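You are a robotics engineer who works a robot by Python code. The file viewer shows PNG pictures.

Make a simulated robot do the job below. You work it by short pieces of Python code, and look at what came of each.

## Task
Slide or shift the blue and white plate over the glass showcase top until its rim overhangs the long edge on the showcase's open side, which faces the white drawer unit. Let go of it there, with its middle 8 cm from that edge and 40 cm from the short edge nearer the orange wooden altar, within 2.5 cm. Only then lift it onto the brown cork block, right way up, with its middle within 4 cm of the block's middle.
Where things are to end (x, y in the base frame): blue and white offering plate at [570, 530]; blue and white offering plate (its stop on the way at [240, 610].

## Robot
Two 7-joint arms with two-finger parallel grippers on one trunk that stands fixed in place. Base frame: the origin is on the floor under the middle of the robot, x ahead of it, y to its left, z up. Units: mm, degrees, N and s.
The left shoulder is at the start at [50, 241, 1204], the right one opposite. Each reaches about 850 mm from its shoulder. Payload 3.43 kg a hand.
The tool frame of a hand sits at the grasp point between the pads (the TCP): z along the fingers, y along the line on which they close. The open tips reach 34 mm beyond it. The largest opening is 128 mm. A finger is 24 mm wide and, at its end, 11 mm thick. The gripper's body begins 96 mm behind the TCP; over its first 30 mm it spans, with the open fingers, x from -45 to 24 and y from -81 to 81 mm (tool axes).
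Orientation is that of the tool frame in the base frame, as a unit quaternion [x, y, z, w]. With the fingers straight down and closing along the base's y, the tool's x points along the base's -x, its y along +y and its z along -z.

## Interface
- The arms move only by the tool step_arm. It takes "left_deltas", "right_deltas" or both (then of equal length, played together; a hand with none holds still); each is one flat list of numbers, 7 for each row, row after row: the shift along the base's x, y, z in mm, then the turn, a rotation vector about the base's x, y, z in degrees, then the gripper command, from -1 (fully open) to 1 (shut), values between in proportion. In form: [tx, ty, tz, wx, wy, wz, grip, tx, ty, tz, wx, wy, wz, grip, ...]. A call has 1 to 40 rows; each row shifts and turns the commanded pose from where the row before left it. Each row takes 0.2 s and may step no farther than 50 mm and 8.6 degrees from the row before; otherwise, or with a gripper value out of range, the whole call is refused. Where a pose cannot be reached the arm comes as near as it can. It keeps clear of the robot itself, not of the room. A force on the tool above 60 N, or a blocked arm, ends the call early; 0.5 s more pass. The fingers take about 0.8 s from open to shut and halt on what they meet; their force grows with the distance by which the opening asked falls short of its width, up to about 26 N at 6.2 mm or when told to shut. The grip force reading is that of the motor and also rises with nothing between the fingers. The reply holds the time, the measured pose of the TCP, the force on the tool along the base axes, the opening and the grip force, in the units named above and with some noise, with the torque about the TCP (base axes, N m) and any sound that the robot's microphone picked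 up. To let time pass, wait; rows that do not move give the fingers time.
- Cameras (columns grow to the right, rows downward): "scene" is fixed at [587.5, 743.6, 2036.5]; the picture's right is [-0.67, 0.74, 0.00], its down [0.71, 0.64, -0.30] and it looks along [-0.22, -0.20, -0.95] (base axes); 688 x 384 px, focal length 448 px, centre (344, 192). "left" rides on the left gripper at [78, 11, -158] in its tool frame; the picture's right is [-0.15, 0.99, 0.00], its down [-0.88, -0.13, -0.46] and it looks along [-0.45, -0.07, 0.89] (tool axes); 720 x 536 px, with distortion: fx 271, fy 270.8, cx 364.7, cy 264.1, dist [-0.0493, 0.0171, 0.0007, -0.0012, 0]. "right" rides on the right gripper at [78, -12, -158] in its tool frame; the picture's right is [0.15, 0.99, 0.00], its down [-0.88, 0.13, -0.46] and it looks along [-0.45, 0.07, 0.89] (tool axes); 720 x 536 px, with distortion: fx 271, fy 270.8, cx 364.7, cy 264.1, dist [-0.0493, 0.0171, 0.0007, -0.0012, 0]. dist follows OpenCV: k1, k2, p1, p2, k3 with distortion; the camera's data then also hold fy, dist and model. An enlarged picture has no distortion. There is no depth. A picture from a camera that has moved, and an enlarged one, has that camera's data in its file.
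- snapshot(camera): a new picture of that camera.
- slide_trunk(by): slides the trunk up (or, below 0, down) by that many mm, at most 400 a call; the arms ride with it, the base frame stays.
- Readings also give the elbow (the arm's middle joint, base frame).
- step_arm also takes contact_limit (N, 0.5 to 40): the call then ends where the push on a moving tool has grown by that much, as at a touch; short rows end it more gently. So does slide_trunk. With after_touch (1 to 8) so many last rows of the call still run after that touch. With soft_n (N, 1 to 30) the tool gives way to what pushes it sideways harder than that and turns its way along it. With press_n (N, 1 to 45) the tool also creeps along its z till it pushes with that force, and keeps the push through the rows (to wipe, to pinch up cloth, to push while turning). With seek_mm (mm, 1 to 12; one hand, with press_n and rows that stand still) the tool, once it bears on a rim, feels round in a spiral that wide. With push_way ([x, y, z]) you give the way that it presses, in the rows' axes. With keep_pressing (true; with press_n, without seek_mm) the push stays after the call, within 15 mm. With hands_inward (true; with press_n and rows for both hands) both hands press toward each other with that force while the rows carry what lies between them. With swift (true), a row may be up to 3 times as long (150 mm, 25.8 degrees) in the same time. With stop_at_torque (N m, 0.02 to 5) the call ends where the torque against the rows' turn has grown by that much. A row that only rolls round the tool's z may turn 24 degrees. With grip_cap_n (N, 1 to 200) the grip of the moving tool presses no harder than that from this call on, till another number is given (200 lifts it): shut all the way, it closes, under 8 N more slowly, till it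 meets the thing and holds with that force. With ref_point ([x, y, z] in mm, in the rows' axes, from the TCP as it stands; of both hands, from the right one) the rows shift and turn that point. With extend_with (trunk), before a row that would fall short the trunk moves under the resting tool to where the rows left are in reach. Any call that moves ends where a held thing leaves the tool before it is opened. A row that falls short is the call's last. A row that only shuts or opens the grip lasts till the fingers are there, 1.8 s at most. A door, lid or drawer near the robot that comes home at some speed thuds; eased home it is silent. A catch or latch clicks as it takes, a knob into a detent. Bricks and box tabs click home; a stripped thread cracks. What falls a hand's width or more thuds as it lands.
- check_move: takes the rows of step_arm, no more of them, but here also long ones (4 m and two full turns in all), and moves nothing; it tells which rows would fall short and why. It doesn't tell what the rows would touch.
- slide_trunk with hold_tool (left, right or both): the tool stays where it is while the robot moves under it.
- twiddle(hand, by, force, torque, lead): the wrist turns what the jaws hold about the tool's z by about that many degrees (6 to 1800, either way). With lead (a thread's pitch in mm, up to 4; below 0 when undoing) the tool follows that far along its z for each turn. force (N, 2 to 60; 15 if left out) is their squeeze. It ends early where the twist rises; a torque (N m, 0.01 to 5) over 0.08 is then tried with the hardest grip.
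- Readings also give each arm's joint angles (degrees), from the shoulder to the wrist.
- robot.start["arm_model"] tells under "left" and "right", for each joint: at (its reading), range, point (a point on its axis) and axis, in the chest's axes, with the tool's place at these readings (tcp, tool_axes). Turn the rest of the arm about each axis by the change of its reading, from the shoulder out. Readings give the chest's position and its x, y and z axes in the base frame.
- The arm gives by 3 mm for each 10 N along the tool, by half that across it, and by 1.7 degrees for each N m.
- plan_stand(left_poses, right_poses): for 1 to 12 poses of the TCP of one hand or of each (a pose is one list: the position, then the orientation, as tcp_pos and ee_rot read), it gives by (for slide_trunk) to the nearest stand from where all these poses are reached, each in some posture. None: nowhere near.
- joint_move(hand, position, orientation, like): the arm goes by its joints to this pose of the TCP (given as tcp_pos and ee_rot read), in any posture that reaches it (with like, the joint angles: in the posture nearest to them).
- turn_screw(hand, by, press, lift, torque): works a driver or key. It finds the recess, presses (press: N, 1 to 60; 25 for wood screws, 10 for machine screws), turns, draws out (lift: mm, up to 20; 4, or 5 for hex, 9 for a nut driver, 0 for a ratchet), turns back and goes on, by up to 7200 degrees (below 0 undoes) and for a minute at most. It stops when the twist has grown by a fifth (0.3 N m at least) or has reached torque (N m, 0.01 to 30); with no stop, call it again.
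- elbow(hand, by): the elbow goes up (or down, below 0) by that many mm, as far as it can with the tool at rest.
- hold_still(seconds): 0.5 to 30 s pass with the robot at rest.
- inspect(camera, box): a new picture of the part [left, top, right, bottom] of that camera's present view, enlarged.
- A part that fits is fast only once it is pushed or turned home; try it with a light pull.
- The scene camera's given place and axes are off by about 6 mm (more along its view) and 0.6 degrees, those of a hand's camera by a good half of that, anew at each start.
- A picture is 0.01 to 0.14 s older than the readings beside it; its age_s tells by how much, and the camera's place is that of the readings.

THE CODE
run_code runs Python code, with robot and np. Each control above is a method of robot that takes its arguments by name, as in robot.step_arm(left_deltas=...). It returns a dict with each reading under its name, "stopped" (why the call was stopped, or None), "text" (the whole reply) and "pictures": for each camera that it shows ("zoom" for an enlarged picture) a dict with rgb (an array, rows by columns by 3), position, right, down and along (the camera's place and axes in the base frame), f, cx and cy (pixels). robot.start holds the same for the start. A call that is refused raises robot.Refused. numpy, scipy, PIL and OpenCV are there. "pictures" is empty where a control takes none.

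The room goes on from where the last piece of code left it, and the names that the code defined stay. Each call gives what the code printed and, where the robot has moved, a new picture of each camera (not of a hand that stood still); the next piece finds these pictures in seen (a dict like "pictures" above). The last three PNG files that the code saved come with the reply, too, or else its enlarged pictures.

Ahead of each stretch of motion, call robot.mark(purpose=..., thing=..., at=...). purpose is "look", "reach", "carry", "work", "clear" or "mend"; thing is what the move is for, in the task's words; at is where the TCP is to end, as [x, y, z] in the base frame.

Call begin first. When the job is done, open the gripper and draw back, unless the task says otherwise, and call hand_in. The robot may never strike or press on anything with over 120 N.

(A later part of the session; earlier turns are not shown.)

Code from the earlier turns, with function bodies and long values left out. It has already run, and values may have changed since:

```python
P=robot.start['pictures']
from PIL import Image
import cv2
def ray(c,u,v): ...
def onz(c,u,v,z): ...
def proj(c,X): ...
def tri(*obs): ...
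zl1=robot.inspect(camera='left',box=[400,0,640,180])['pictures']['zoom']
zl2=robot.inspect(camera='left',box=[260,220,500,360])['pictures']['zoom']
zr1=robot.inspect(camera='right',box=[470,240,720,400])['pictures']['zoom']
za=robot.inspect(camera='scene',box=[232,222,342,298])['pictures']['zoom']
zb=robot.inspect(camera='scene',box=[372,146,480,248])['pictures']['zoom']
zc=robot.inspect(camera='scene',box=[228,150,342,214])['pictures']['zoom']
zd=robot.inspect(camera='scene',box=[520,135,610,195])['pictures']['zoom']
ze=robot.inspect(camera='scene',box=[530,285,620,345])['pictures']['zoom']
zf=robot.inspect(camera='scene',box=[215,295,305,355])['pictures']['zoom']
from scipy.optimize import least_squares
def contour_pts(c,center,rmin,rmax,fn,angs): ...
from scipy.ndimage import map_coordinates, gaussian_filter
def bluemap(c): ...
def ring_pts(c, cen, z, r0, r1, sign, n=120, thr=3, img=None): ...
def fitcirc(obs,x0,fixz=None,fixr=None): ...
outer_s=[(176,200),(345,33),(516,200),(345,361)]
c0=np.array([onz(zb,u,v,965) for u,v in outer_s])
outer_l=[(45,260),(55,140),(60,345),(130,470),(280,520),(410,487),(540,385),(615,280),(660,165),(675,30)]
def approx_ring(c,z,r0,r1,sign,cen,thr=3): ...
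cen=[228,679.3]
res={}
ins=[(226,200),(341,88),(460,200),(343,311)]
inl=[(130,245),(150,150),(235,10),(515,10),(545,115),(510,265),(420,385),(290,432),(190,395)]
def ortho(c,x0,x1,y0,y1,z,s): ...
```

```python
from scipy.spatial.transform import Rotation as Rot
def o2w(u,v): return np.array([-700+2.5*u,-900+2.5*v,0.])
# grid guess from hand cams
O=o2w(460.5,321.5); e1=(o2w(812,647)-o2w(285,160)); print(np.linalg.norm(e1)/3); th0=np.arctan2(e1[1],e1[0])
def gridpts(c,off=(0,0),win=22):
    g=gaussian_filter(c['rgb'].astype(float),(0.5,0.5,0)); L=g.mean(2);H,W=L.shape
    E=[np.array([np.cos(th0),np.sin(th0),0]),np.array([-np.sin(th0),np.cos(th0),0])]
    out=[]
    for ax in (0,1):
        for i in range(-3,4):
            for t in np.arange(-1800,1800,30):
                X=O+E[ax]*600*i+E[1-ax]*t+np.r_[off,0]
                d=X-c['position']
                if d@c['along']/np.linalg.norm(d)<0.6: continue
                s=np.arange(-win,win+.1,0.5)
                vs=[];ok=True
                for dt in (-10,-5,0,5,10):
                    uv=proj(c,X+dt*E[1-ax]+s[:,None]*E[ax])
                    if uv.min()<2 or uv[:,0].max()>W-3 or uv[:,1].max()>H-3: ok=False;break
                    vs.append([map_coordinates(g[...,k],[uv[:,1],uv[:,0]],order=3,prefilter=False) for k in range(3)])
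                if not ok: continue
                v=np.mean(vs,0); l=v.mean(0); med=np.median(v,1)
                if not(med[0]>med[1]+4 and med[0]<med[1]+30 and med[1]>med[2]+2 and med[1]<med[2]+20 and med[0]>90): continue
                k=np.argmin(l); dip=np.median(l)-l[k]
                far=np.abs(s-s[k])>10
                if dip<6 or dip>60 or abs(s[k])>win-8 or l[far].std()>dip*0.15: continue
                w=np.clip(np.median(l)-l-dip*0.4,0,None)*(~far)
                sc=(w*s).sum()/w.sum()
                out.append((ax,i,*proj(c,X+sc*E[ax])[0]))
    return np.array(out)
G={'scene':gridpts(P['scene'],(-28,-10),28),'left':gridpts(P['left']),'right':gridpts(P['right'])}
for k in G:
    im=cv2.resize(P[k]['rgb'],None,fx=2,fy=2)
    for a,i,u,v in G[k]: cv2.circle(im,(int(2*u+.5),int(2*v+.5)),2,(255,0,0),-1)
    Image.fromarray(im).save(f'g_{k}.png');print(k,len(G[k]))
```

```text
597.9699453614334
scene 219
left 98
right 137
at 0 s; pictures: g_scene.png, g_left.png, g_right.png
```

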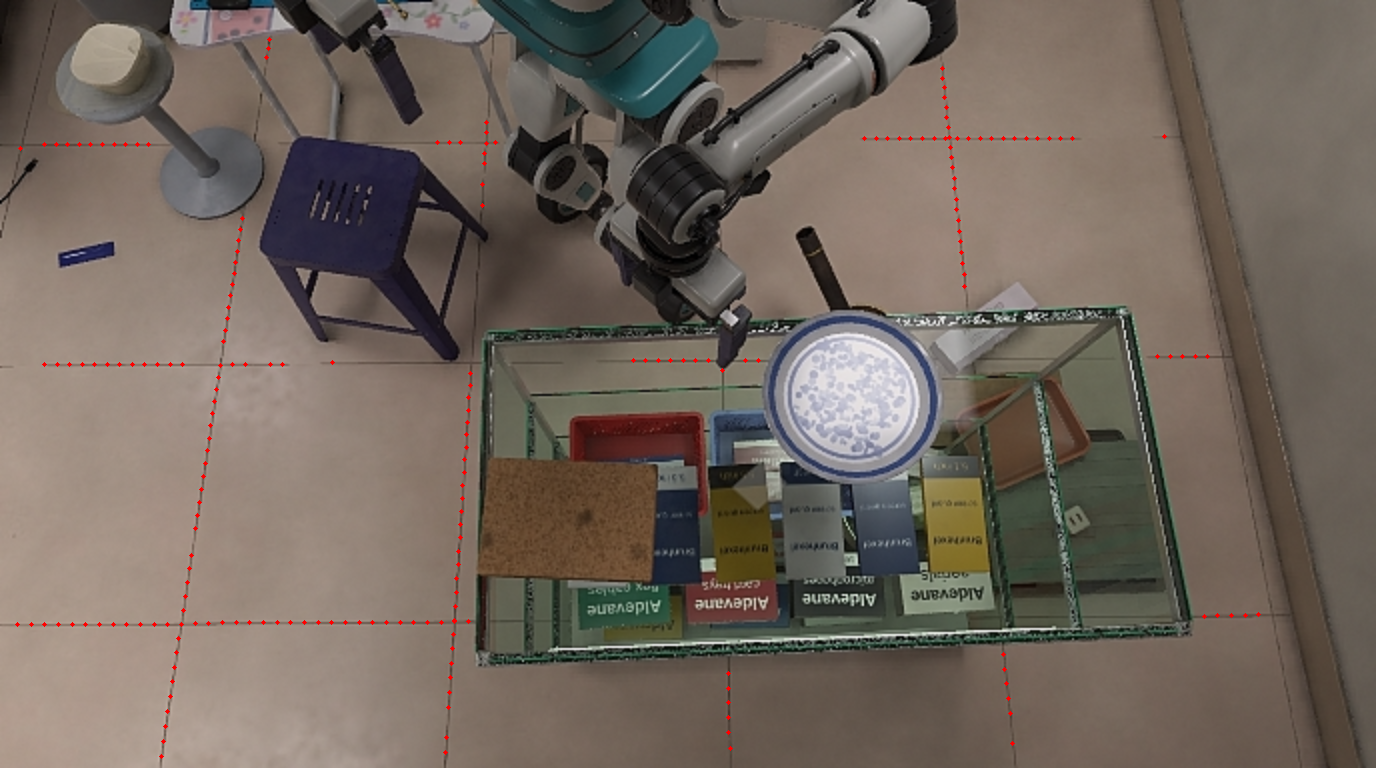

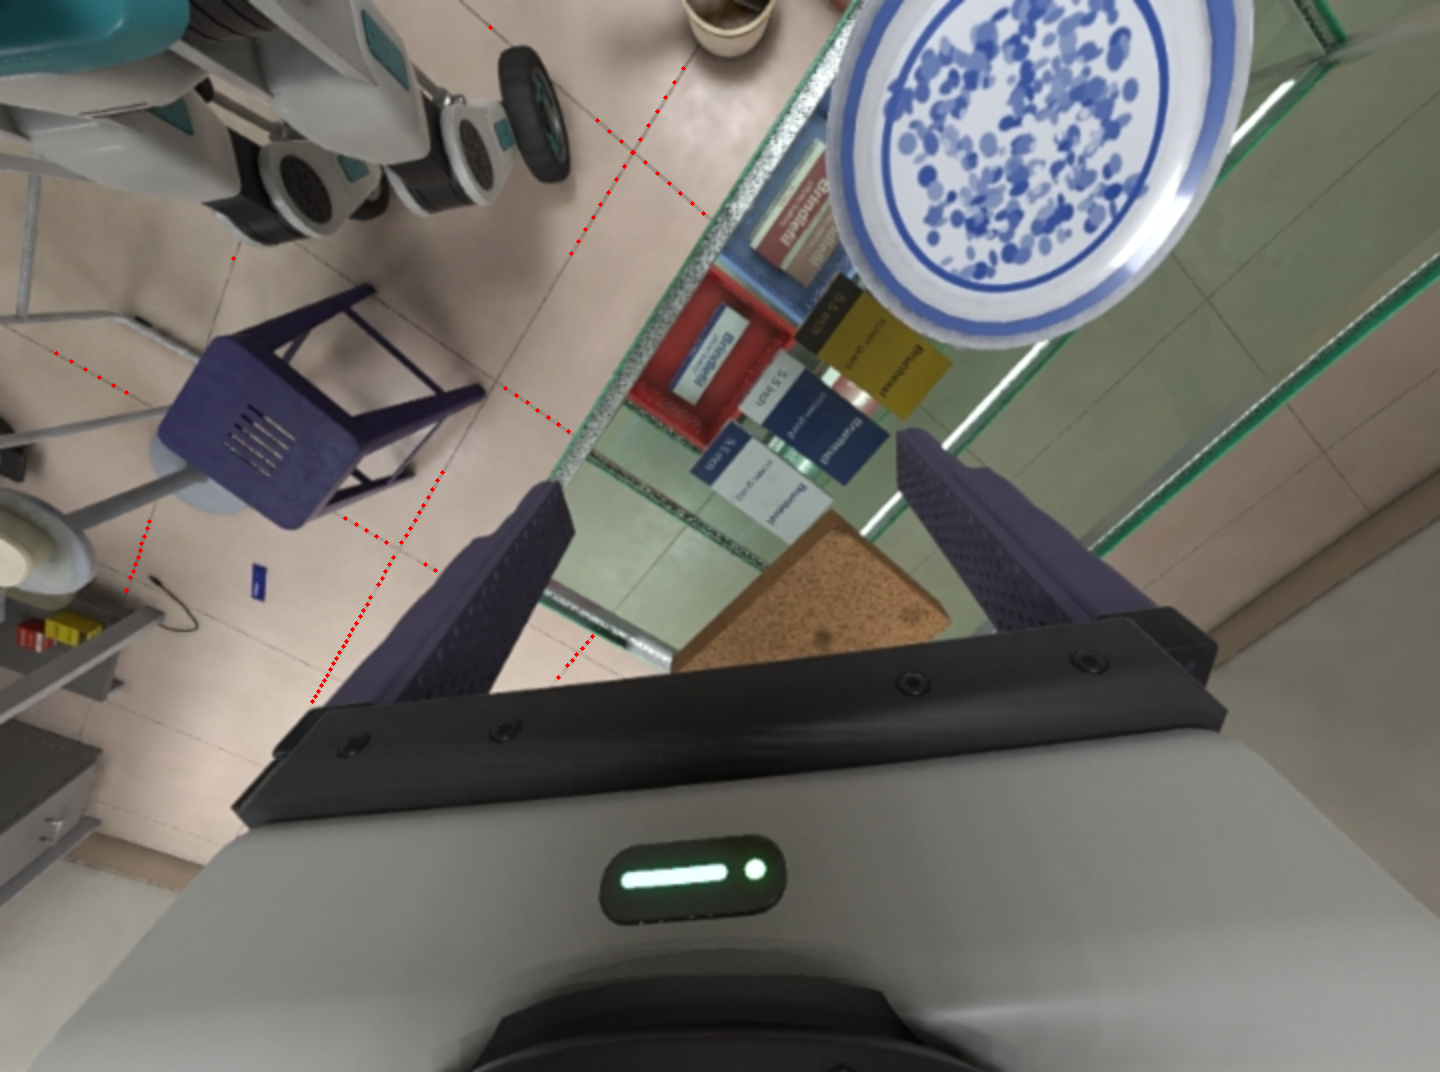

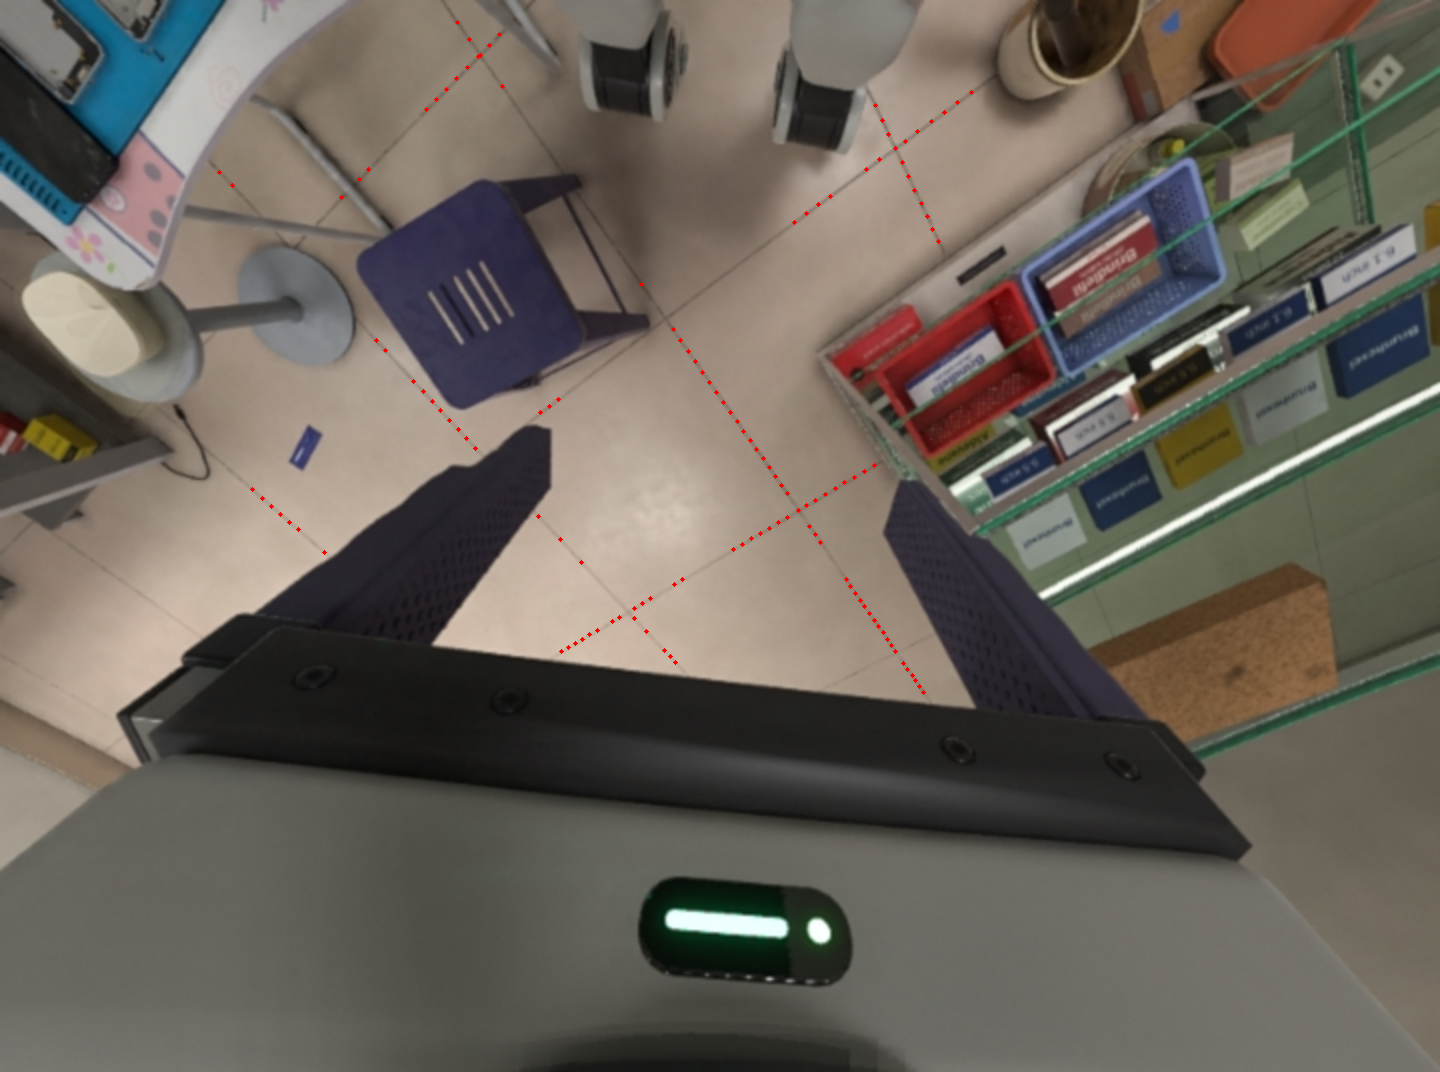

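```python
def corr(c,p):
    R=np.array([c['right'],c['down'],c['along']],float).T
    U,_,Vt=np.linalg.svd(R);R=U@Vt
    R2=R@Rot.from_rotvec(np.radians(p[3:6])).as_matrix()
    d=dict(c);d['position']=np.array(c['position'])+R@p[:3];d['right'],d['down'],d['along']=R2.T
    return d
def normpts(c,uv):
    uv=np.atleast_2d(np.array(uv,float));fx=c['f'];fy=c.get('fy',fx)
    if c.get('dist') is not None:
        K=np.array([[fx,0,c['cx']],[0,fy,c['cy']],[0,0,1.]])
        n=cv2.undistortPointsIter(uv[:,None,:],K,np.array(c['dist'],float),None,None,(3,100,1e-9))[:,0]
    else: n=np.c_[(uv[:,0]-c['cx'])/fx,(uv[:,1]-c['cy'])/fy]
    return np.c_[n,np.ones(len(n))]
def onzs(c,uv,z):
    d=normpts(c,uv)@np.array([c['right'],c['down'],c['along']]);o=np.array(c['position'])
    return o+d*((z-o[2])/d[:,2])[:,None]
pts=[[('scene',za,371,186),('left',zl2,451,356),('right',zr1,426,318)],
     [('scene',za,506,270),('left',zl2,583,321),('right',zr1,544,316)],
     [('scene',za,555,53),('left',zl2,477,189),('right',zr1,558,186)],
     [('scene',za,540,347),('left',zl2,645,334),('right',zr1,575,339)],
     [('left',zl2,463,162),('right',zr1,510,160)],
     [('scene',zb,244,193),('left',zl1,198,360)],[('scene',zb,425,237),('left',zl1,495,132)],[('scene',zb,276,126),('left',zl1,162,218)],[('scene',zb,272,155),('left',zl1,190,267)]]
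names=['scene','left','right']
def tri2(obs):
    A=np.zeros((3,3));b=np.zeros(3);rs=[]
    for c,u,v in obs:
        o,d=ray(c,u,v);M=np.eye(3)-np.outer(d,d);A+=M;b+=M@o;rs.append((o,M))
    X=np.linalg.solve(A,b)
    return X,np.concatenate([M@(X-o) for o,M in rs])
sig={'scene':np.array([4,4,8,.4,.4,.4]),'left':np.array([2.2,2.2,3,.25,.25,.25]),'right':np.array([2.2,2.2,3,.25,.25,.25])}
def resid(p,verbose=False):
    cp={k:p[6*i:6*i+6] for i,k in enumerate(names)}
    ox,oy,th,pitch=p[18:22];R=[]
    E=np.array([[np.cos(th),np.sin(th)],[-np.sin(th),np.cos(th)]])
    for k in names:
        R.append(cp[k]/sig[k])
        X=onzs(corr(P[k],cp[k]),G[k][:,2:],0)[:,:2]-[ox,oy]
        r=(X*E[G[k][:,0].astype(int)]).sum(1)-G[k][:,1]*pitch
        R.append(r/3)
        if verbose: print(k,cp[k].round(2),'grid rms',r.std().round(2))
    R.append([(pitch-600)/1.0])
    for ob in pts:
        X,r=tri2([(corr(c,cp[k]),u,v) for k,c,u,v in ob]);R.append(r/0.6)
        if verbose: print(X.round(1),np.linalg.norm(r).round(1))
    return np.concatenate(R)
s=least_squares(resid,np.r_[np.zeros(18),O[:2],th0,600],loss='soft_l1',x_scale=np.r_[np.tile([1,1,1,.1,.1,.1],3),1,1,.001,1])
resid(s.x,True);print(s.x[18:])
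CP={k:s.x[6*i:6*i+6] for i,k in enumerate(names)}
S=lambda c:corr(c,CP['scene']);Lc=lambda c:corr(c,CP['left']);Rc=lambda c:corr(c,CP['right'])
for n,(a,b) in res.items(): print(n,fitcirc([(S(zb),a),(Lc(zl1),b)],[228,679,970,100]))
print('outer',fitcirc([(S(zb),outer_s),(Lc(zl1),outer_l)],[228,679,970,100]))
print('inner',fitcirc([(S(zb),ins),(Lc(zl1),inl)],[228,679,960,80]))
print('corner',tri((S(zc),98,93),(Rc(zr1),50,118)))
```

```text
scene [-2.5   1.6  -1.08 -0.45 -0.17 -0.53] grid rms 0.8
left [-0.41 -0.09 -3.08  0.   -0.09  0.23] grid rms 0.52
right [ 0.5  -0.62  2.78  0.07 -0.02 -0.17] grid rms 0.46
[557.9 546.8 970.2] 0.7
[543.9 620.2 971. ] 0.4
[453.5 567.  969.3] 1.3
[559.3 655.3 969.7] 1.4
[452.6 565.6 940.1] 0.1
[269.8 635.2 968.9] 0.2
[211.8 742.2 967.9] 0.5
[219.2 620.8 967.6] 0.2
[236.7 631.8 967.5] 0.1
[446.40283172 -94.06794764   0.74917401 600.12166448]
rim (array([232.7, 681.9, 980.9, 108.2]), np.float64(1.73))
band_out (array([227.6, 684.8, 978. , 103.7]), np.float64(0.17))
band_in (array([227.5, 684.7, 973.7,  95.7]), np.float64(0.13))
outer (array([227.4, 684.8, 979. , 111.4]), np.float64(0.2))
inner (array([228. , 685.2, 968.5,  76.3]), np.float64(0.28))
corner (array([468.8, 275.2, 934.3]), [0.8, 0.8])
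at 0 s; pictures: none, as the robot has not moved
```

```python
for z in (934,940):
    cs=np.array([onz(S(c),u,v,z) for c,u,v in [(zc,84,92),(zd,345,116),(ze,487,192),(zf,199,229)]])
    print(z,cs[:,:2].round(0).tolist(),np.linalg.norm(np.diff(np.r_[cs,cs[:1]],axis=0),axis=1).round(0))
    d=cs[1]-cs[0];d/=np.linalg.norm(d);n=np.array([d[1],-d[0],0]);print(d,n,cs[0]+400*d+80*n, cs[1]-400*d+80*n)
cs=np.array([onz(S(za),u,v,970) for u,v in [(131,35),(555,53),(540,347),(100,328)]]);print(cs.round(0),cs.mean(0))
zr2=robot.inspect(camera='right',box=[470,0,720,186])['pictures']['zoom']
zr3=robot.inspect(camera='right',box=[460,210,580,300])['pictures']['zoom']
zl3=robot.inspect(camera='left',box=[300,0,460,120])['pictures']['zoom']
```

```text
934 [[472.0, 271.0], [-129.0, 876.0], [163.0, 1167.0], [765.0, 563.0]] [853. 413. 853. 414.]
[-0.70445774  0.70974594  0.        ] [0.70974594 0.70445774 0.        ] [246.87344916 610.88971641 934.        ] [209.77715186 648.26448682 934.        ]
940 [[473.0, 273.0], [-125.0, 875.0], [166.0, 1165.0], [765.0, 564.0]] [848. 410. 848. 412.]
[-0.70445774  0.70974594  0.        ] [0.70974594 0.70445774 0.        ] [247.5189527  613.45899248 940.        ] [213.68991761 647.54197411 940.        ]
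[[584. 411. 970.]
 [453. 567. 970.]
 [559. 656. 970.]
 [690. 500. 970.]] [571.54792285 533.36547819 970.        ]
at 0 s; pictures: 014_zoom.png, 015_zoom.png, 016_zoom.png
```

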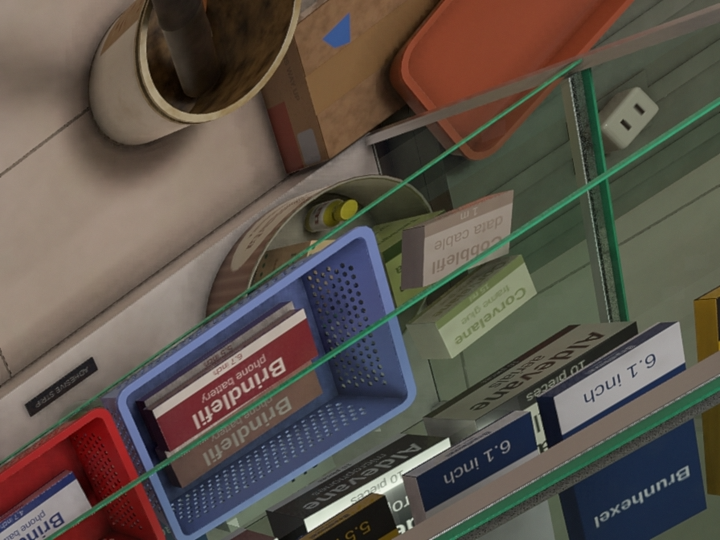

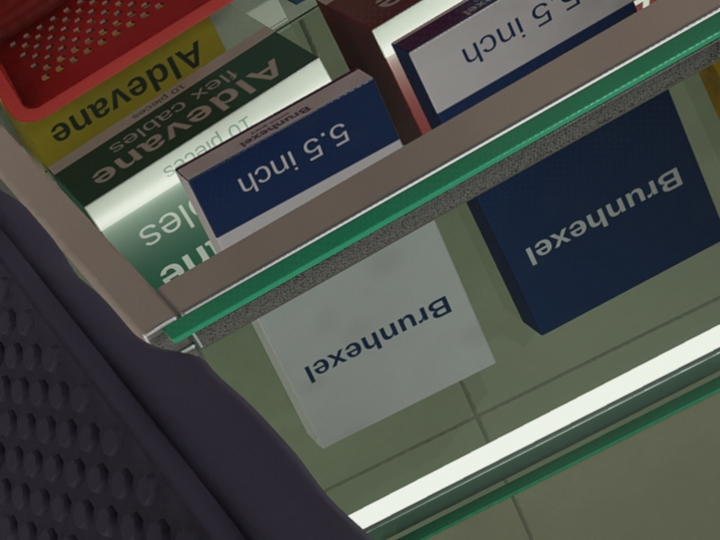

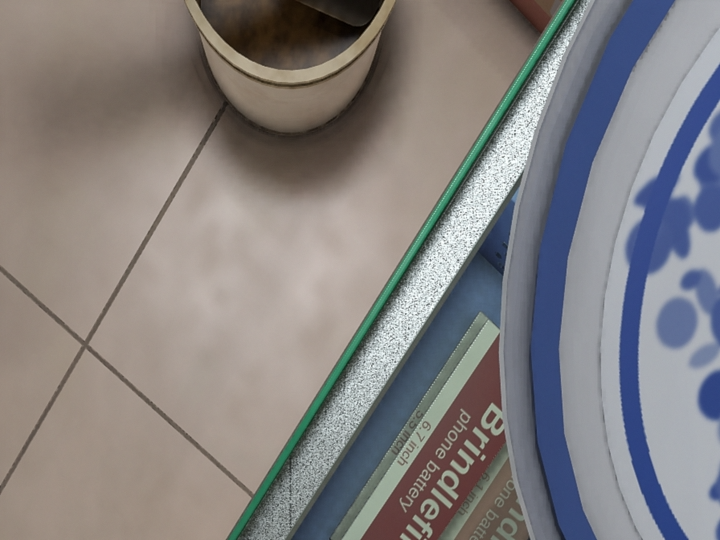

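```python
dE=np.array([-0.7045,0.7097,0]);nE=np.array([0.7097,0.7045,0])
for z in (930,935,940,945):
    print(z,'R',[round(onz(Rc(zr3),u,v,z)@nE,1) for u,v in [(179,344),(720,50)]],'L',[round(onz(Lc(zl3),u,v,z)@nE,1) for u,v in [(235,540),(574,0)]],'S',[round(onz(S(c),u,v,z)@nE,1) for c,u,v in [(zc,98,95),(zc,680,74),(zd,330,119)]])
# pipe
for z in (400,600,700,800,900): print(z,onz(S(P['scene']),403,116,z).round(0))
print('bucket',onz(Lc(zl3),290,100,0), onz(Rc(zr2),160,80,0))
AM=robot.start['arm_model']['left']; print(AM)
CH=np.array(robot.start['chest position'])
def fk(q,ch=CH,full=False):
    T=np.eye(4);pts=[]
    for i in range(7):
        a=np.array(AM['axis'][i]);a=a/np.linalg.norm(a);p=np.array(AM['point'][i])
        pts.append(T[:3,:3]@p+T[:3,3]+ch)
        R=Rot.from_rotvec(a*np.radians(q[i]-AM['at'][i])).as_matrix()
        M=np.eye(4);M[:3,:3]=R;M[:3,3]=p-R@p;T=T@M
    pos=T[:3,:3]@np.array(AM['tcp'])+T[:3,3]+ch
    Rm=T[:3,:3]@np.array(AM['tool_axes']).T
    return (pos,Rm,np.array(pts)) if full else (pos,Rm)
print(fk(robot.start['left_joint angles'],full=True))
```

```text
930 R [np.float64(535.0), np.float64(537.6)] L [np.float64(527.9), np.float64(527.4)] S [np.float64(525.7), np.float64(526.2), np.float64(525.2)]
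935 R [np.float64(531.3), np.float64(533.9)] L [np.float64(528.1), np.float64(527.7)] S [np.float64(527.6), np.float64(528.0), np.float64(527.1)]
940 R [np.float64(527.6), np.float64(530.1)] L [np.float64(528.4), np.float64(527.9)] S [np.float64(529.5), np.float64(529.9), np.float64(528.9)]
945 R [np.float64(523.9), np.float64(526.4)] L [np.float64(528.6), np.float64(528.2)] S [np.float64(531.3), np.float64(531.8), np.float64(530.8)]
400 [-170.  368.  400.]
600 [-77. 414. 600.]
700 [-31. 437. 700.]
800 [ 16. 459. 800.]
900 [ 62. 482. 900.]
bucket [-107.88975692  568.71144639    0.        ] [-159.73763885  599.3180609     0.        ]
{'at': [10.17, 119.89, -0.58, 95.9, 120.57, -96.67, 4.89], 'range': [[-66.0, 170.0], [-23.0, 147.0], [-147.0, 147.0], [2.0, 144.0], [-164.0, 164.0], [-115.0, 115.0], [-172.0, 172.0]], 'point': [[50.0, 176.8, 0.0], [50.0, 241.2, 0.0], [41.8, 321.8, 45.6], [42.4, 510.0, 155.4], [137.7, 519.2, 176.7], [339.6, 502.1, 200.5], [339.6, 502.1, 145.5]], 'axis': [[0.0, -1.0, 0.0], [0.9843, 0.0, 0.1765], [0.088, -0.867, -0.4905], [0.143, 0.4983, -0.8551], [-0.9896, 0.0841, -0.1165], [-0.0846, -0.9964, -0.0001], [-0.0004, -0.0001, 1.0]], 'slides': [False, False, False, False, False, False, False], 'tcp': [339.7, 502.1, -35.5], 'tool_axes': [[-1.0, -0.0006, -0.0004], [-0.0006, 1.0, 0.0001], [0.0004, 0.0001, -1.0]]}
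(array([ 340.2216123 ,  501.35170406, 1168.50073467]), array([[-9.99999839e-01, -9.15541625e-04,  5.52743518e-05],
       [-9.15594513e-04,  9.99999739e-01, -2.32852895e-04],
       [-5.50011410e-05, -2.32663427e-04, -1.00000006e+00]]), array([[  50.7       ,  176.1       , 1203.9       ],
       [  50.7       ,  240.5       , 1203.9       ],
       [  42.47363501,  321.09191242, 1249.50954475],
       [  43.01133831,  509.27654173, 1359.33620893],
       [ 138.30476822,  518.4927943 , 1380.65856586],
       [ 340.20296107,  501.43025173, 1404.50074205],
       [ 340.18400194,  501.41194172, 1349.50074837]]))
at 0 s; pictures: none, as the robot has not moved
```

```python
# pipe axis from two planes
def plane(c,a,b):
    o,d1=ray(c,*a);_,d2=ray(c,*b);n=np.cross(d1,d2);n/=np.linalg.norm(n);return n,n@o
n1,k1=plane(Rc(zr2),(200,85),(178,0))
o,d=ray(S(P['scene']),403,116);t=(k1-n1@o)/(n1@d);print('pipe top est',o+t*d)
RG=np.array(AM['range'])
def Rside(psi,th,s):
    ps,t=np.radians([psi,th]);a=np.array([np.cos(ps),np.sin(ps),0]);up=np.array([0,0,1.])
    z=a*np.cos(t)-up*np.sin(t);y=s*(up*np.cos(t)+a*np.sin(t));return np.c_[np.cross(y,z),y,z]
def ik(pos,R,q0,w=0.02,ch=CH):
    def f(q):
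        p,M=fk(q,ch);return np.r_[p-pos,Rot.from_matrix(R.T@M).as_rotvec()*300,w*(q-q0)]
    s=least_squares(f,np.clip(q0,RG[:,0]+1.1,RG[:,1]-1.1),bounds=(RG[:,0]+1,RG[:,1]-1))
    return s.x,np.linalg.norm(s.fun[:6])
q0=np.array(robot.start['left_joint angles']);rng=np.random.default_rng(0)
C1=np.array([243,612,0.]);C2=np.array([571,533,0.])
for C,zt in ((C1,976),(C2,1007)):
  for psi in (10,25,40):
    for s_ in (1,):
        a=np.array([np.cos(np.radians(psi)),np.sin(np.radians(psi)),0])
        pos=C-110*a+[0,0,zt];R=Rside(psi,20,s_)
        for qs in (q0,np.array([-40,60,0,120,0,0,0.])):
            q,e=ik(pos,R,qs);print(C[:2],psi,s_,q.round(0),round(e,1),fk(q,full=True)[2][[3,5]].round(0).tolist())
```

```text
pipe top est [-187.06033636  359.40704606  363.66890866]
[243. 612.] 10 1 [  61.  146. -130.  113.   48.   48.  -65.] 0.0 [[-172.0, 427.0, 1314.0], [-84.0, 554.0, 1057.0]]
[243. 612.] 10 1 [-65.   5.  75. 113. -53.  51.  16.] 0.0 [[-225.0, 289.0, 1070.0], [-84.0, 554.0, 1057.0]]
[243. 612.] 25 1 [  55.  146. -134.  130.   81.   47.  -96.] 0.0 [[-161.0, 426.0, 1335.0], [-58.0, 472.0, 1057.0]]
[243. 612.] 25 1 [-65.  -7.  71. 130. -72.  34.  34.] 0.0 [[-228.0, 224.0, 1067.0], [-58.0, 472.0, 1057.0]]
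[243. 612.] 40 1 [ -47.  115.  -72.  143.  -51. -114.   87.] 5.5 [[139.0, 529.0, 1279.0], [-14.0, 403.0, 1052.0]]
[243. 612.] 40 1 [ -65.  -13.   59.  143.   58.  -20. -101.] 5.6 [[-222.0, 187.0, 1066.0], [-14.0, 403.0, 1052.0]]
[571. 533.] 10 1 [ 19. 110. -59. 123. -35. -35.  47.] 0.1 [[31.0, 538.0, 1290.0], [244.0, 475.0, 1088.0]]
[571. 533.] 10 1 [-61.  64.  46. 123.  11. -26. -25.] 0.0 [[-48.0, 526.0, 1134.0], [244.0, 475.0, 1088.0]]
[571. 533.] 25 1 [ -4. 101. -30. 131.  -8. -61.  27.] 0.0 [[71.0, 547.0, 1253.0], [270.0, 393.0, 1088.0]]
[571. 533.] 25 1 [-35.  69.  19. 131.  -2. -58. -11.] 0.0 [[4.0, 532.0, 1106.0], [270.0, 393.0, 1088.0]]
[571. 533.] 40 1 [-49. 129.  10. 129.  15. -82.  51.] 0.0 [[211.0, 480.0, 1319.0], [317.0, 320.0, 1088.0]]
[571. 533.] 40 1 [  1.  50.  -9. 129. -13. -84. -22.] 0.0 [[75.0, 477.0, 1004.0], [317.0, 320.0, 1088.0]]
at 0 s; pictures: none, as the robot has not moved
```

```python
from scipy.spatial.transform import Slerp
def Rdown(ydir_deg):
    y=np.array([np.cos(np.radians(ydir_deg)),np.sin(np.radians(ydir_deg)),0]);z=np.array([0,0,-1.]);return np.c_[np.cross(y,z),y,z]
def g_of(w): return float(np.clip(1-2*w/128.,-1,1))
def longrows(cur,wps):
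    p,R=cur;rows=[]
    for p2,R2,g in wps:
        rows+=list(np.array(p2)-p)+list(Rot.from_matrix(R2@R.T).as_rotvec(degrees=True))+[g];p,R=np.array(p2,float),R2
    return [float(x) for x in rows]
def pose(r): return np.array(r['left_tcp_pos'],float),Rot.from_quat(r['left_ee_rot']).as_matrix()
cur=pose(robot.start)
C0=np.array([227.6,684.8,0]);u=(C1-C0);u/=np.linalg.norm(u);ang=np.degrees(np.arctan2(u[1],u[0]));print(u,ang)
def av(psi): return np.array([np.cos(np.radians(psi)),np.sin(np.radians(psi)),0])
Z=np.array([0,0,1.])
for s_ in (1,-1):
  for psi in (15,25):
    Rp=Rdown(ang+90*s_);Rg=Rside(psi,20,s_)
    w=[(C0-135*u+1060*Z,Rp,0),(C0-135*u+990*Z,Rp,0),(C1-116*u+990*Z,Rp,0),(C1-125*u+1060*Z,Rp,0),
       (C1-165*av(psi)+1040*Z,Rside(psi,45,s_),0),(C1-165*av(psi)+996*Z,Rg,0),(C1-110*av(psi)+976*Z,Rg,0),(C1-110*av(psi)+1040*Z,Rg,0),
       (C2-110*av(psi)+1040*Z,Rg,0),(C2-110*av(psi)+1007*Z,Rg,0),(C2-170*av(psi)+1027*Z,Rg,0)]
    r=robot.check_move(left_deltas=longrows(cur,w));print(s_,psi,r['text'])
```

```text
[ 0.20695859 -0.9783497   0.        ] -78.05582281155367
1 15 every row is in reach
1 25 left hand would fall short: row 6, 9 (row 6: the arm would meet the robot's body; short by 13.0 mm and 8.0 degrees; another posture of the arm reaches the last pose; with extend_with the robot looks for a place from which the rows are in reach)
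-1 15 left hand would fall short: row 5, 6, 7, 8, 9, 10, 11 (row 5: joint 2, 6 at its end (1 is at the shoulder); short by 59.0 mm and 13.0 degrees; another posture of the arm reaches the last pose; with extend_with the robot looks for a place from which the rows are in reach)
-1 25 left hand would fall short: row 5, 6, 7, 8, 9, 10, 11 (row 5: joint 2, 6 at its end (1 is at the shoulder); short by 72.0 mm and 15.0 degrees; another posture of the arm reaches the last pose; with extend_with the robot looks for a place from which the rows are in reach)
at 0 s; pictures: scene
```

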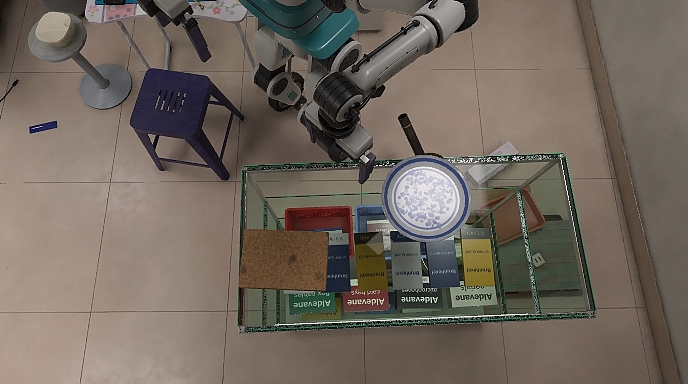

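```python
from scipy.interpolate import PchipInterpolator, CubicSpline
def path_rows(cur,g0,wps,vmax=40,wmax=7.5,ease=0.25,nmin=2,spl=CubicSpline):
    ps=np.array([cur[0]]+[w[0] for w in wps],float);Rs=[cur[1]]+[w[1] for w in wps];gs=[g0]+[w[2] for w in wps]
    rv=np.array([Rot.from_matrix(R@Rs[0].T).as_rotvec() for R in Rs])
    seg=[max(np.linalg.norm(ps[i+1]-ps[i])/vmax,np.degrees(Rot.from_matrix(Rs[i+1]@Rs[i].T).magnitude())/wmax,1e-3) for i in range(len(wps))]
    t=np.r_[0,np.cumsum(seg)]
    fp=spl(t,ps);fr=PchipInterpolator(t,rv)
    tt=np.linspace(0,t[-1],600);pp=fp(tt);RR=Rot.from_rotvec(fr(tt))
    c=np.maximum(np.linalg.norm(np.diff(pp,axis=0),axis=1)/vmax,np.degrees((RR[1:]*RR[:-1].inv()).magnitude())/wmax)
    c=np.r_[0,np.cumsum(c+1e-9)]
    n=max(nmin,int(np.ceil(c[-1]/(1-ease))))
    x=(np.arange(n)+.5)/n;v=np.minimum(1,np.minimum(x,1-x)/ease) if ease>0 else np.ones(n)
    sN=np.r_[0,np.cumsum(v)]/v.sum()*c[-1];tk=np.interp(sN,c,tt)
    out=[(fp(k),Rot.from_rotvec(fr(k)).as_matrix()@Rs[0],float(np.interp(k,t,gs))) for k in tk[1:]]
    return longrows(cur,out),out
def show(r):
    print({k:r[k] for k in r if k.startswith('left') or k in('stopped','time_s','chest position')})
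    extra=[k for k in r if not(k.startswith('left') or k.startswith('right') or k in('stopped','time_s','chest position','chest axes','text','pictures','trunk travel left (down, up)'))]
    if extra: print({k:r[k] for k in extra})
Rp=Rdown(ang+90);gP=g_of(80)
hov=C0-135*u+1050*Z
rows,out=path_rows(cur,-1,[(np.array([262,690,1135.]),Rdown(45),g_of(100)),(hov,Rp,gP)])
print(len(out),np.array([o[0] for o in out]).round(0))
print(robot.check_move(left_deltas=rows)['text'])
robot.mark(purpose='reach',thing='blue and white plate',at=[float(x) for x in hov.round(0)])
r=robot.step_arm(left_deltas=rows);show(r);cmd=(hov,Rp)
```

```text
14 [[ 336.  506. 1169.]
 [ 331.  520. 1169.]
 [ 323.  543. 1169.]
 [ 311.  575. 1167.]
 [ 298.  606. 1162.]
 [ 286.  636. 1155.]
 [ 273.  666. 1145.]
 [ 259.  696. 1132.]
 [ 246.  725. 1117.]
 [ 232.  753. 1100.]
 [ 218.  782. 1080.]
 [ 208.  801. 1064.]
 [ 202.  813. 1053.]
 [ 200.  817. 1050.]]
every row is in reach
{'stopped': None, 'time_s': 3.6, 'left_tcp_pos': [201.9, 817.0, 1049.2], 'left_ee_rot': [0.628, 0.779, 0.0, 0.0], 'left_force': [-0.7, 0.3, -0.4], 'left_wrist_torque': [0.02, -0.02, 0.0], 'left_opening': 80.1, 'left_gripper_force': 0.0, 'left_joint angles': [-0.7, 98.4, -1.1, 29.4, 95.7, -96.4, -138.1], 'left_elbow': [70.4, 549.9, 1249.5], "left joints allow a turn about the tool's z of": [30.0, -310.0], 'chest position': [0.3, 0.1, 1204.1]}
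at 4 s; pictures: scene, left
```

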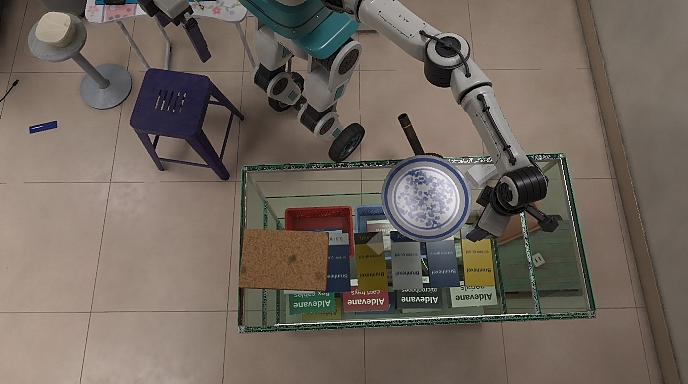

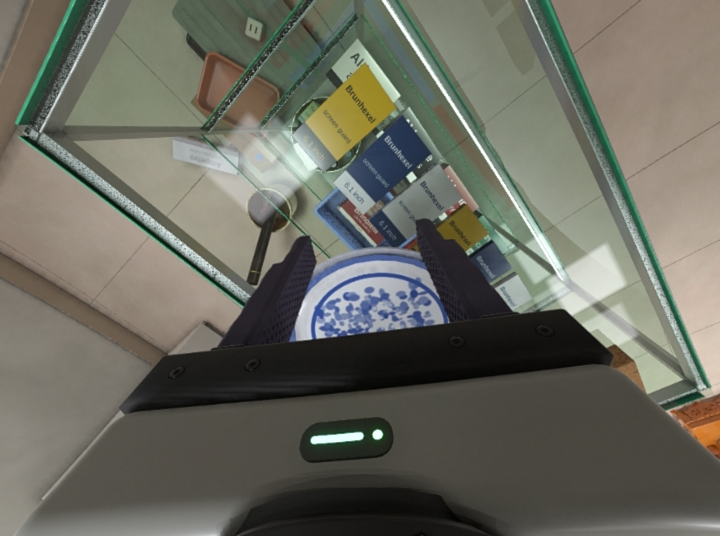

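```python
L1=seen['left']
zl4=robot.inspect(camera='left',box=[280,210,460,345])['pictures']['zoom']
def circ(c,r,z,n=200):
    a=np.linspace(0,2*np.pi,n);return np.c_[c[0]+r*np.cos(a),c[1]+r*np.sin(a),np.full(n,z)]
def overlay(c,curves,name,k=1):
    im=cv2.resize(c['rgb'],None,fx=k,fy=k,interpolation=cv2.INTER_CUBIC).copy()
    for X in curves:
        X=X[(X-c['position'])@c['along']>20]
        for u_,v_ in proj(c,X):
            if abs(u_)<5000 and abs(v_)<5000: cv2.circle(im,(int(round(k*(u_+.5)-.5)),int(round(k*(v_+.5)-.5))),1,(255,0,0),-1)
    Image.fromarray(im).save(name)
overlay(Lc(zl4),[circ(C0,111.4,979),circ(C0,103.7,978),circ(C0,95.7,973.7),circ(C0,76.3,968.5)],'ov1.png')
K=np.array([[473,273,939],[-125,875,939],[166,1165,939],[765,564,939.]])
edges=[np.linspace(K[i],K[(i+1)%4],60) for i in range(4)]
overlay(Lc(L1),edges,'ov2.png',2)
print('pipe top',tri((S(P['scene']),403,117),(Lc(L1),253,280)))
```

```text
pipe top (array([-192.1,  357.2,  339.5]), [2.4, 2.4])
at 4 s; pictures: ov1.png, ov2.png
```

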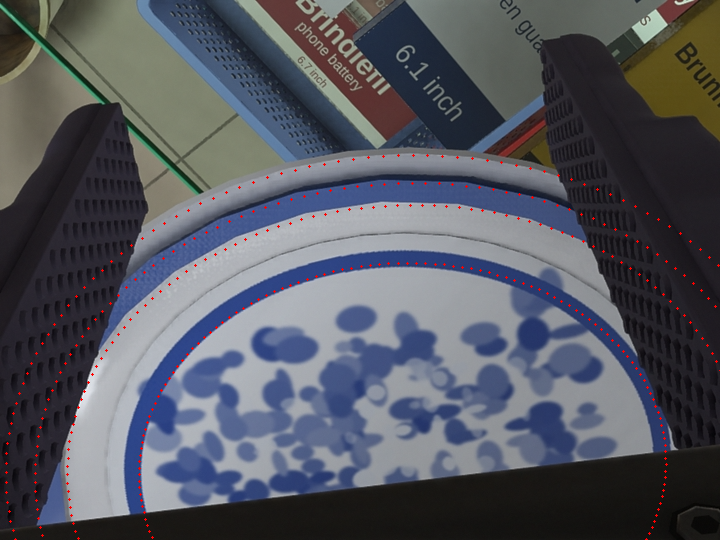

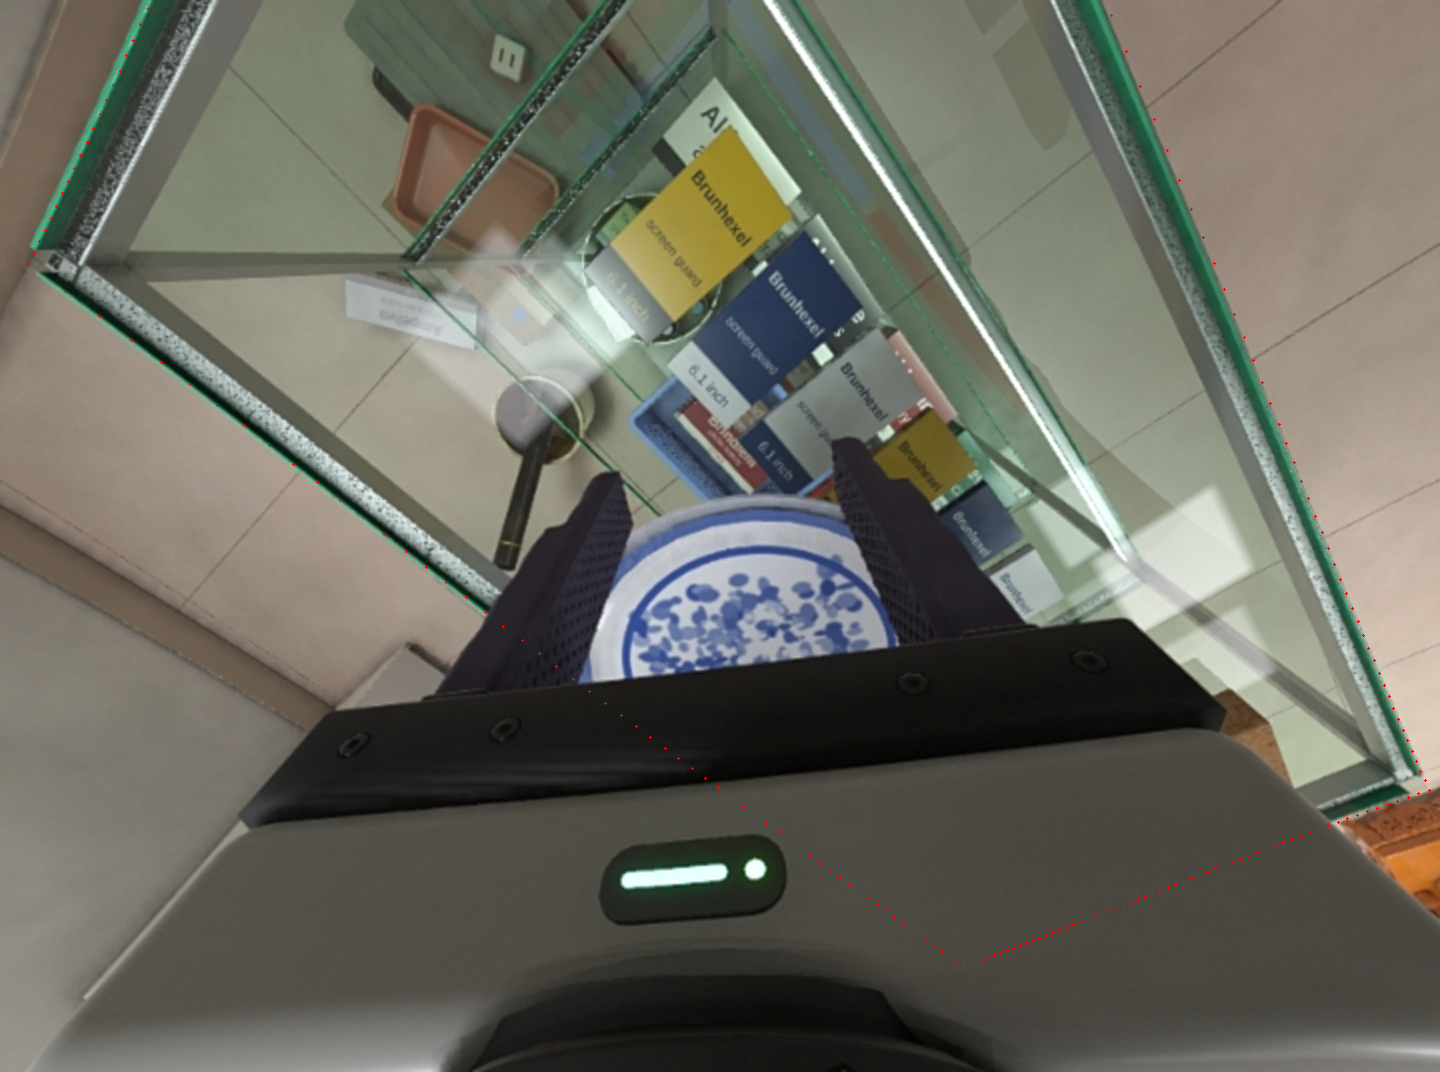

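```python
p1=C0-133*u+992*Z;p2=C1-116*u+992*Z
rowsA,_=path_rows(cmd,gP,[(p1,Rp,gP)],vmax=22)
rowsB,_=path_rows((p1,Rp),gP,[(p2,Rp,gP)],vmax=10,ease=0.2)
print(len(rowsA)//7,len(rowsB)//7,robot.check_move(left_deltas=rowsA+rowsB)['text'])
robot.mark(purpose='reach',thing='blue and white plate',at=[float(x) for x in p1.round(0)])
r=robot.step_arm(left_deltas=rowsA);show(r)
if r['stopped'] is None and np.linalg.norm(r['left_force'])<3:
    robot.mark(purpose='work',thing='blue and white plate',at=[float(x) for x in p2.round(0)])
    r=robot.step_arm(left_deltas=rowsB);show(r);cmd=(p2,Rp)
```

```text
4 12 every row is in reach
{'stopped': None, 'time_s': 4.8, 'left_tcp_pos': [202.0, 813.8, 992.4], 'left_ee_rot': [0.628, 0.778, 0.0, 0.0], 'left_force': [-0.3, -0.5, 0.0], 'left_wrist_torque': [0.01, 0.03, 0.01], 'left_opening': 80.1, 'left_gripper_force': 0.1, 'left_joint angles': [20.0, 96.3, -30.6, 35.1, 102.0, -88.9, -135.5], 'left_elbow': [55.7, 548.9, 1228.6], "left joints allow a turn about the tool's z of": [30.0, -310.0], 'chest position': [0.1, 0.7, 1201.2]}
{'stopped': None, 'time_s': 7.4, 'left_tcp_pos': [220.9, 725.3, 991.4], 'left_ee_rot': [0.628, 0.778, 0.002, 0.0], 'left_force': [-0.1, 0.7, 0.7], 'left_wrist_torque': [-0.07, -0.03, 0.02], 'left_opening': 80.2, 'left_gripper_force': 0.0, 'left_joint angles': [31.0, 114.0, -58.0, 73.4, 117.6, -73.9, -115.7], 'left_elbow': [4.1, 532.3, 1300.8], "left joints allow a turn about the tool's z of": [60.0, -310.0], 'chest position': [0.0, 0.8, 1201.2]}
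at 7 s; pictures: scene, left
```

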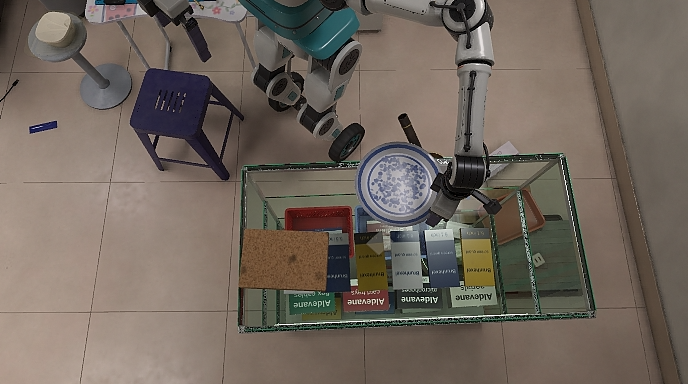

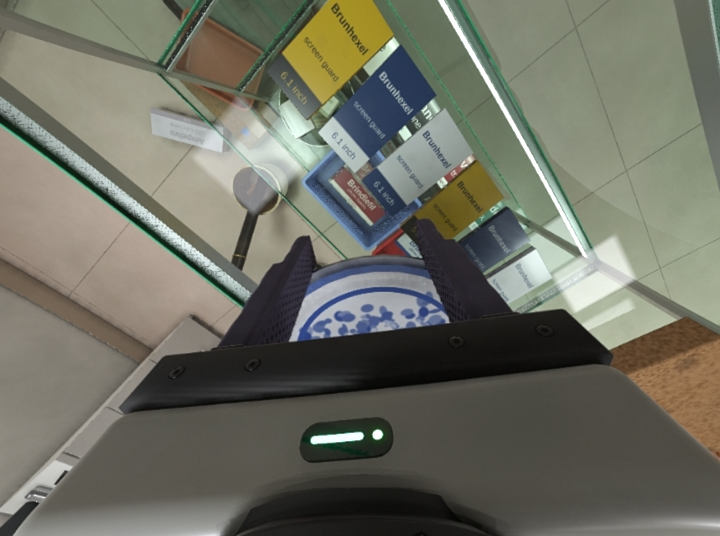

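```python
L2=seen['left']
zs5=robot.inspect(camera='scene',box=[345,132,455,236])['pictures']['zoom']
zl5=robot.inspect(camera='left',box=[280,210,460,345])['pictures']['zoom']
def plate_scene(zs,cen,dz=0):
    a=ring_pts(S(zs),cen,973.7+dz,88,101,1,thr=10)
    p,e=fitcirc([(S(zs),a)],[cen[0],cen[1],973.7+dz,95.7],fixz=973.7+dz);return p,e,len(a)
p,e,n=plate_scene(zs5,C1);print(p,e,n)
Cm=np.array([p[0],p[1],0]);print('from long edge',Cm@nE-528.5,'from short edge',(Cm-K[0])@dE)
overlay(Lc(zl5),[circ(Cm,111.4,979),circ(Cm,103.7,978),circ(Cm,95.7,973.7),circ(Cm,76.3,968.5)],'ov1.png')
overlay(S(zs5),[circ(Cm,111.4,979),circ(Cm,95.7,973.7),np.linspace(K[0],K[1],300)],'ov2.png',2)
```

```text
[244.2 611.9 973.7  95.8] 0.12 104
from long edge 75.89229 from short edge 401.70693
at 7 s; pictures: ov1.png, ov2.png
```

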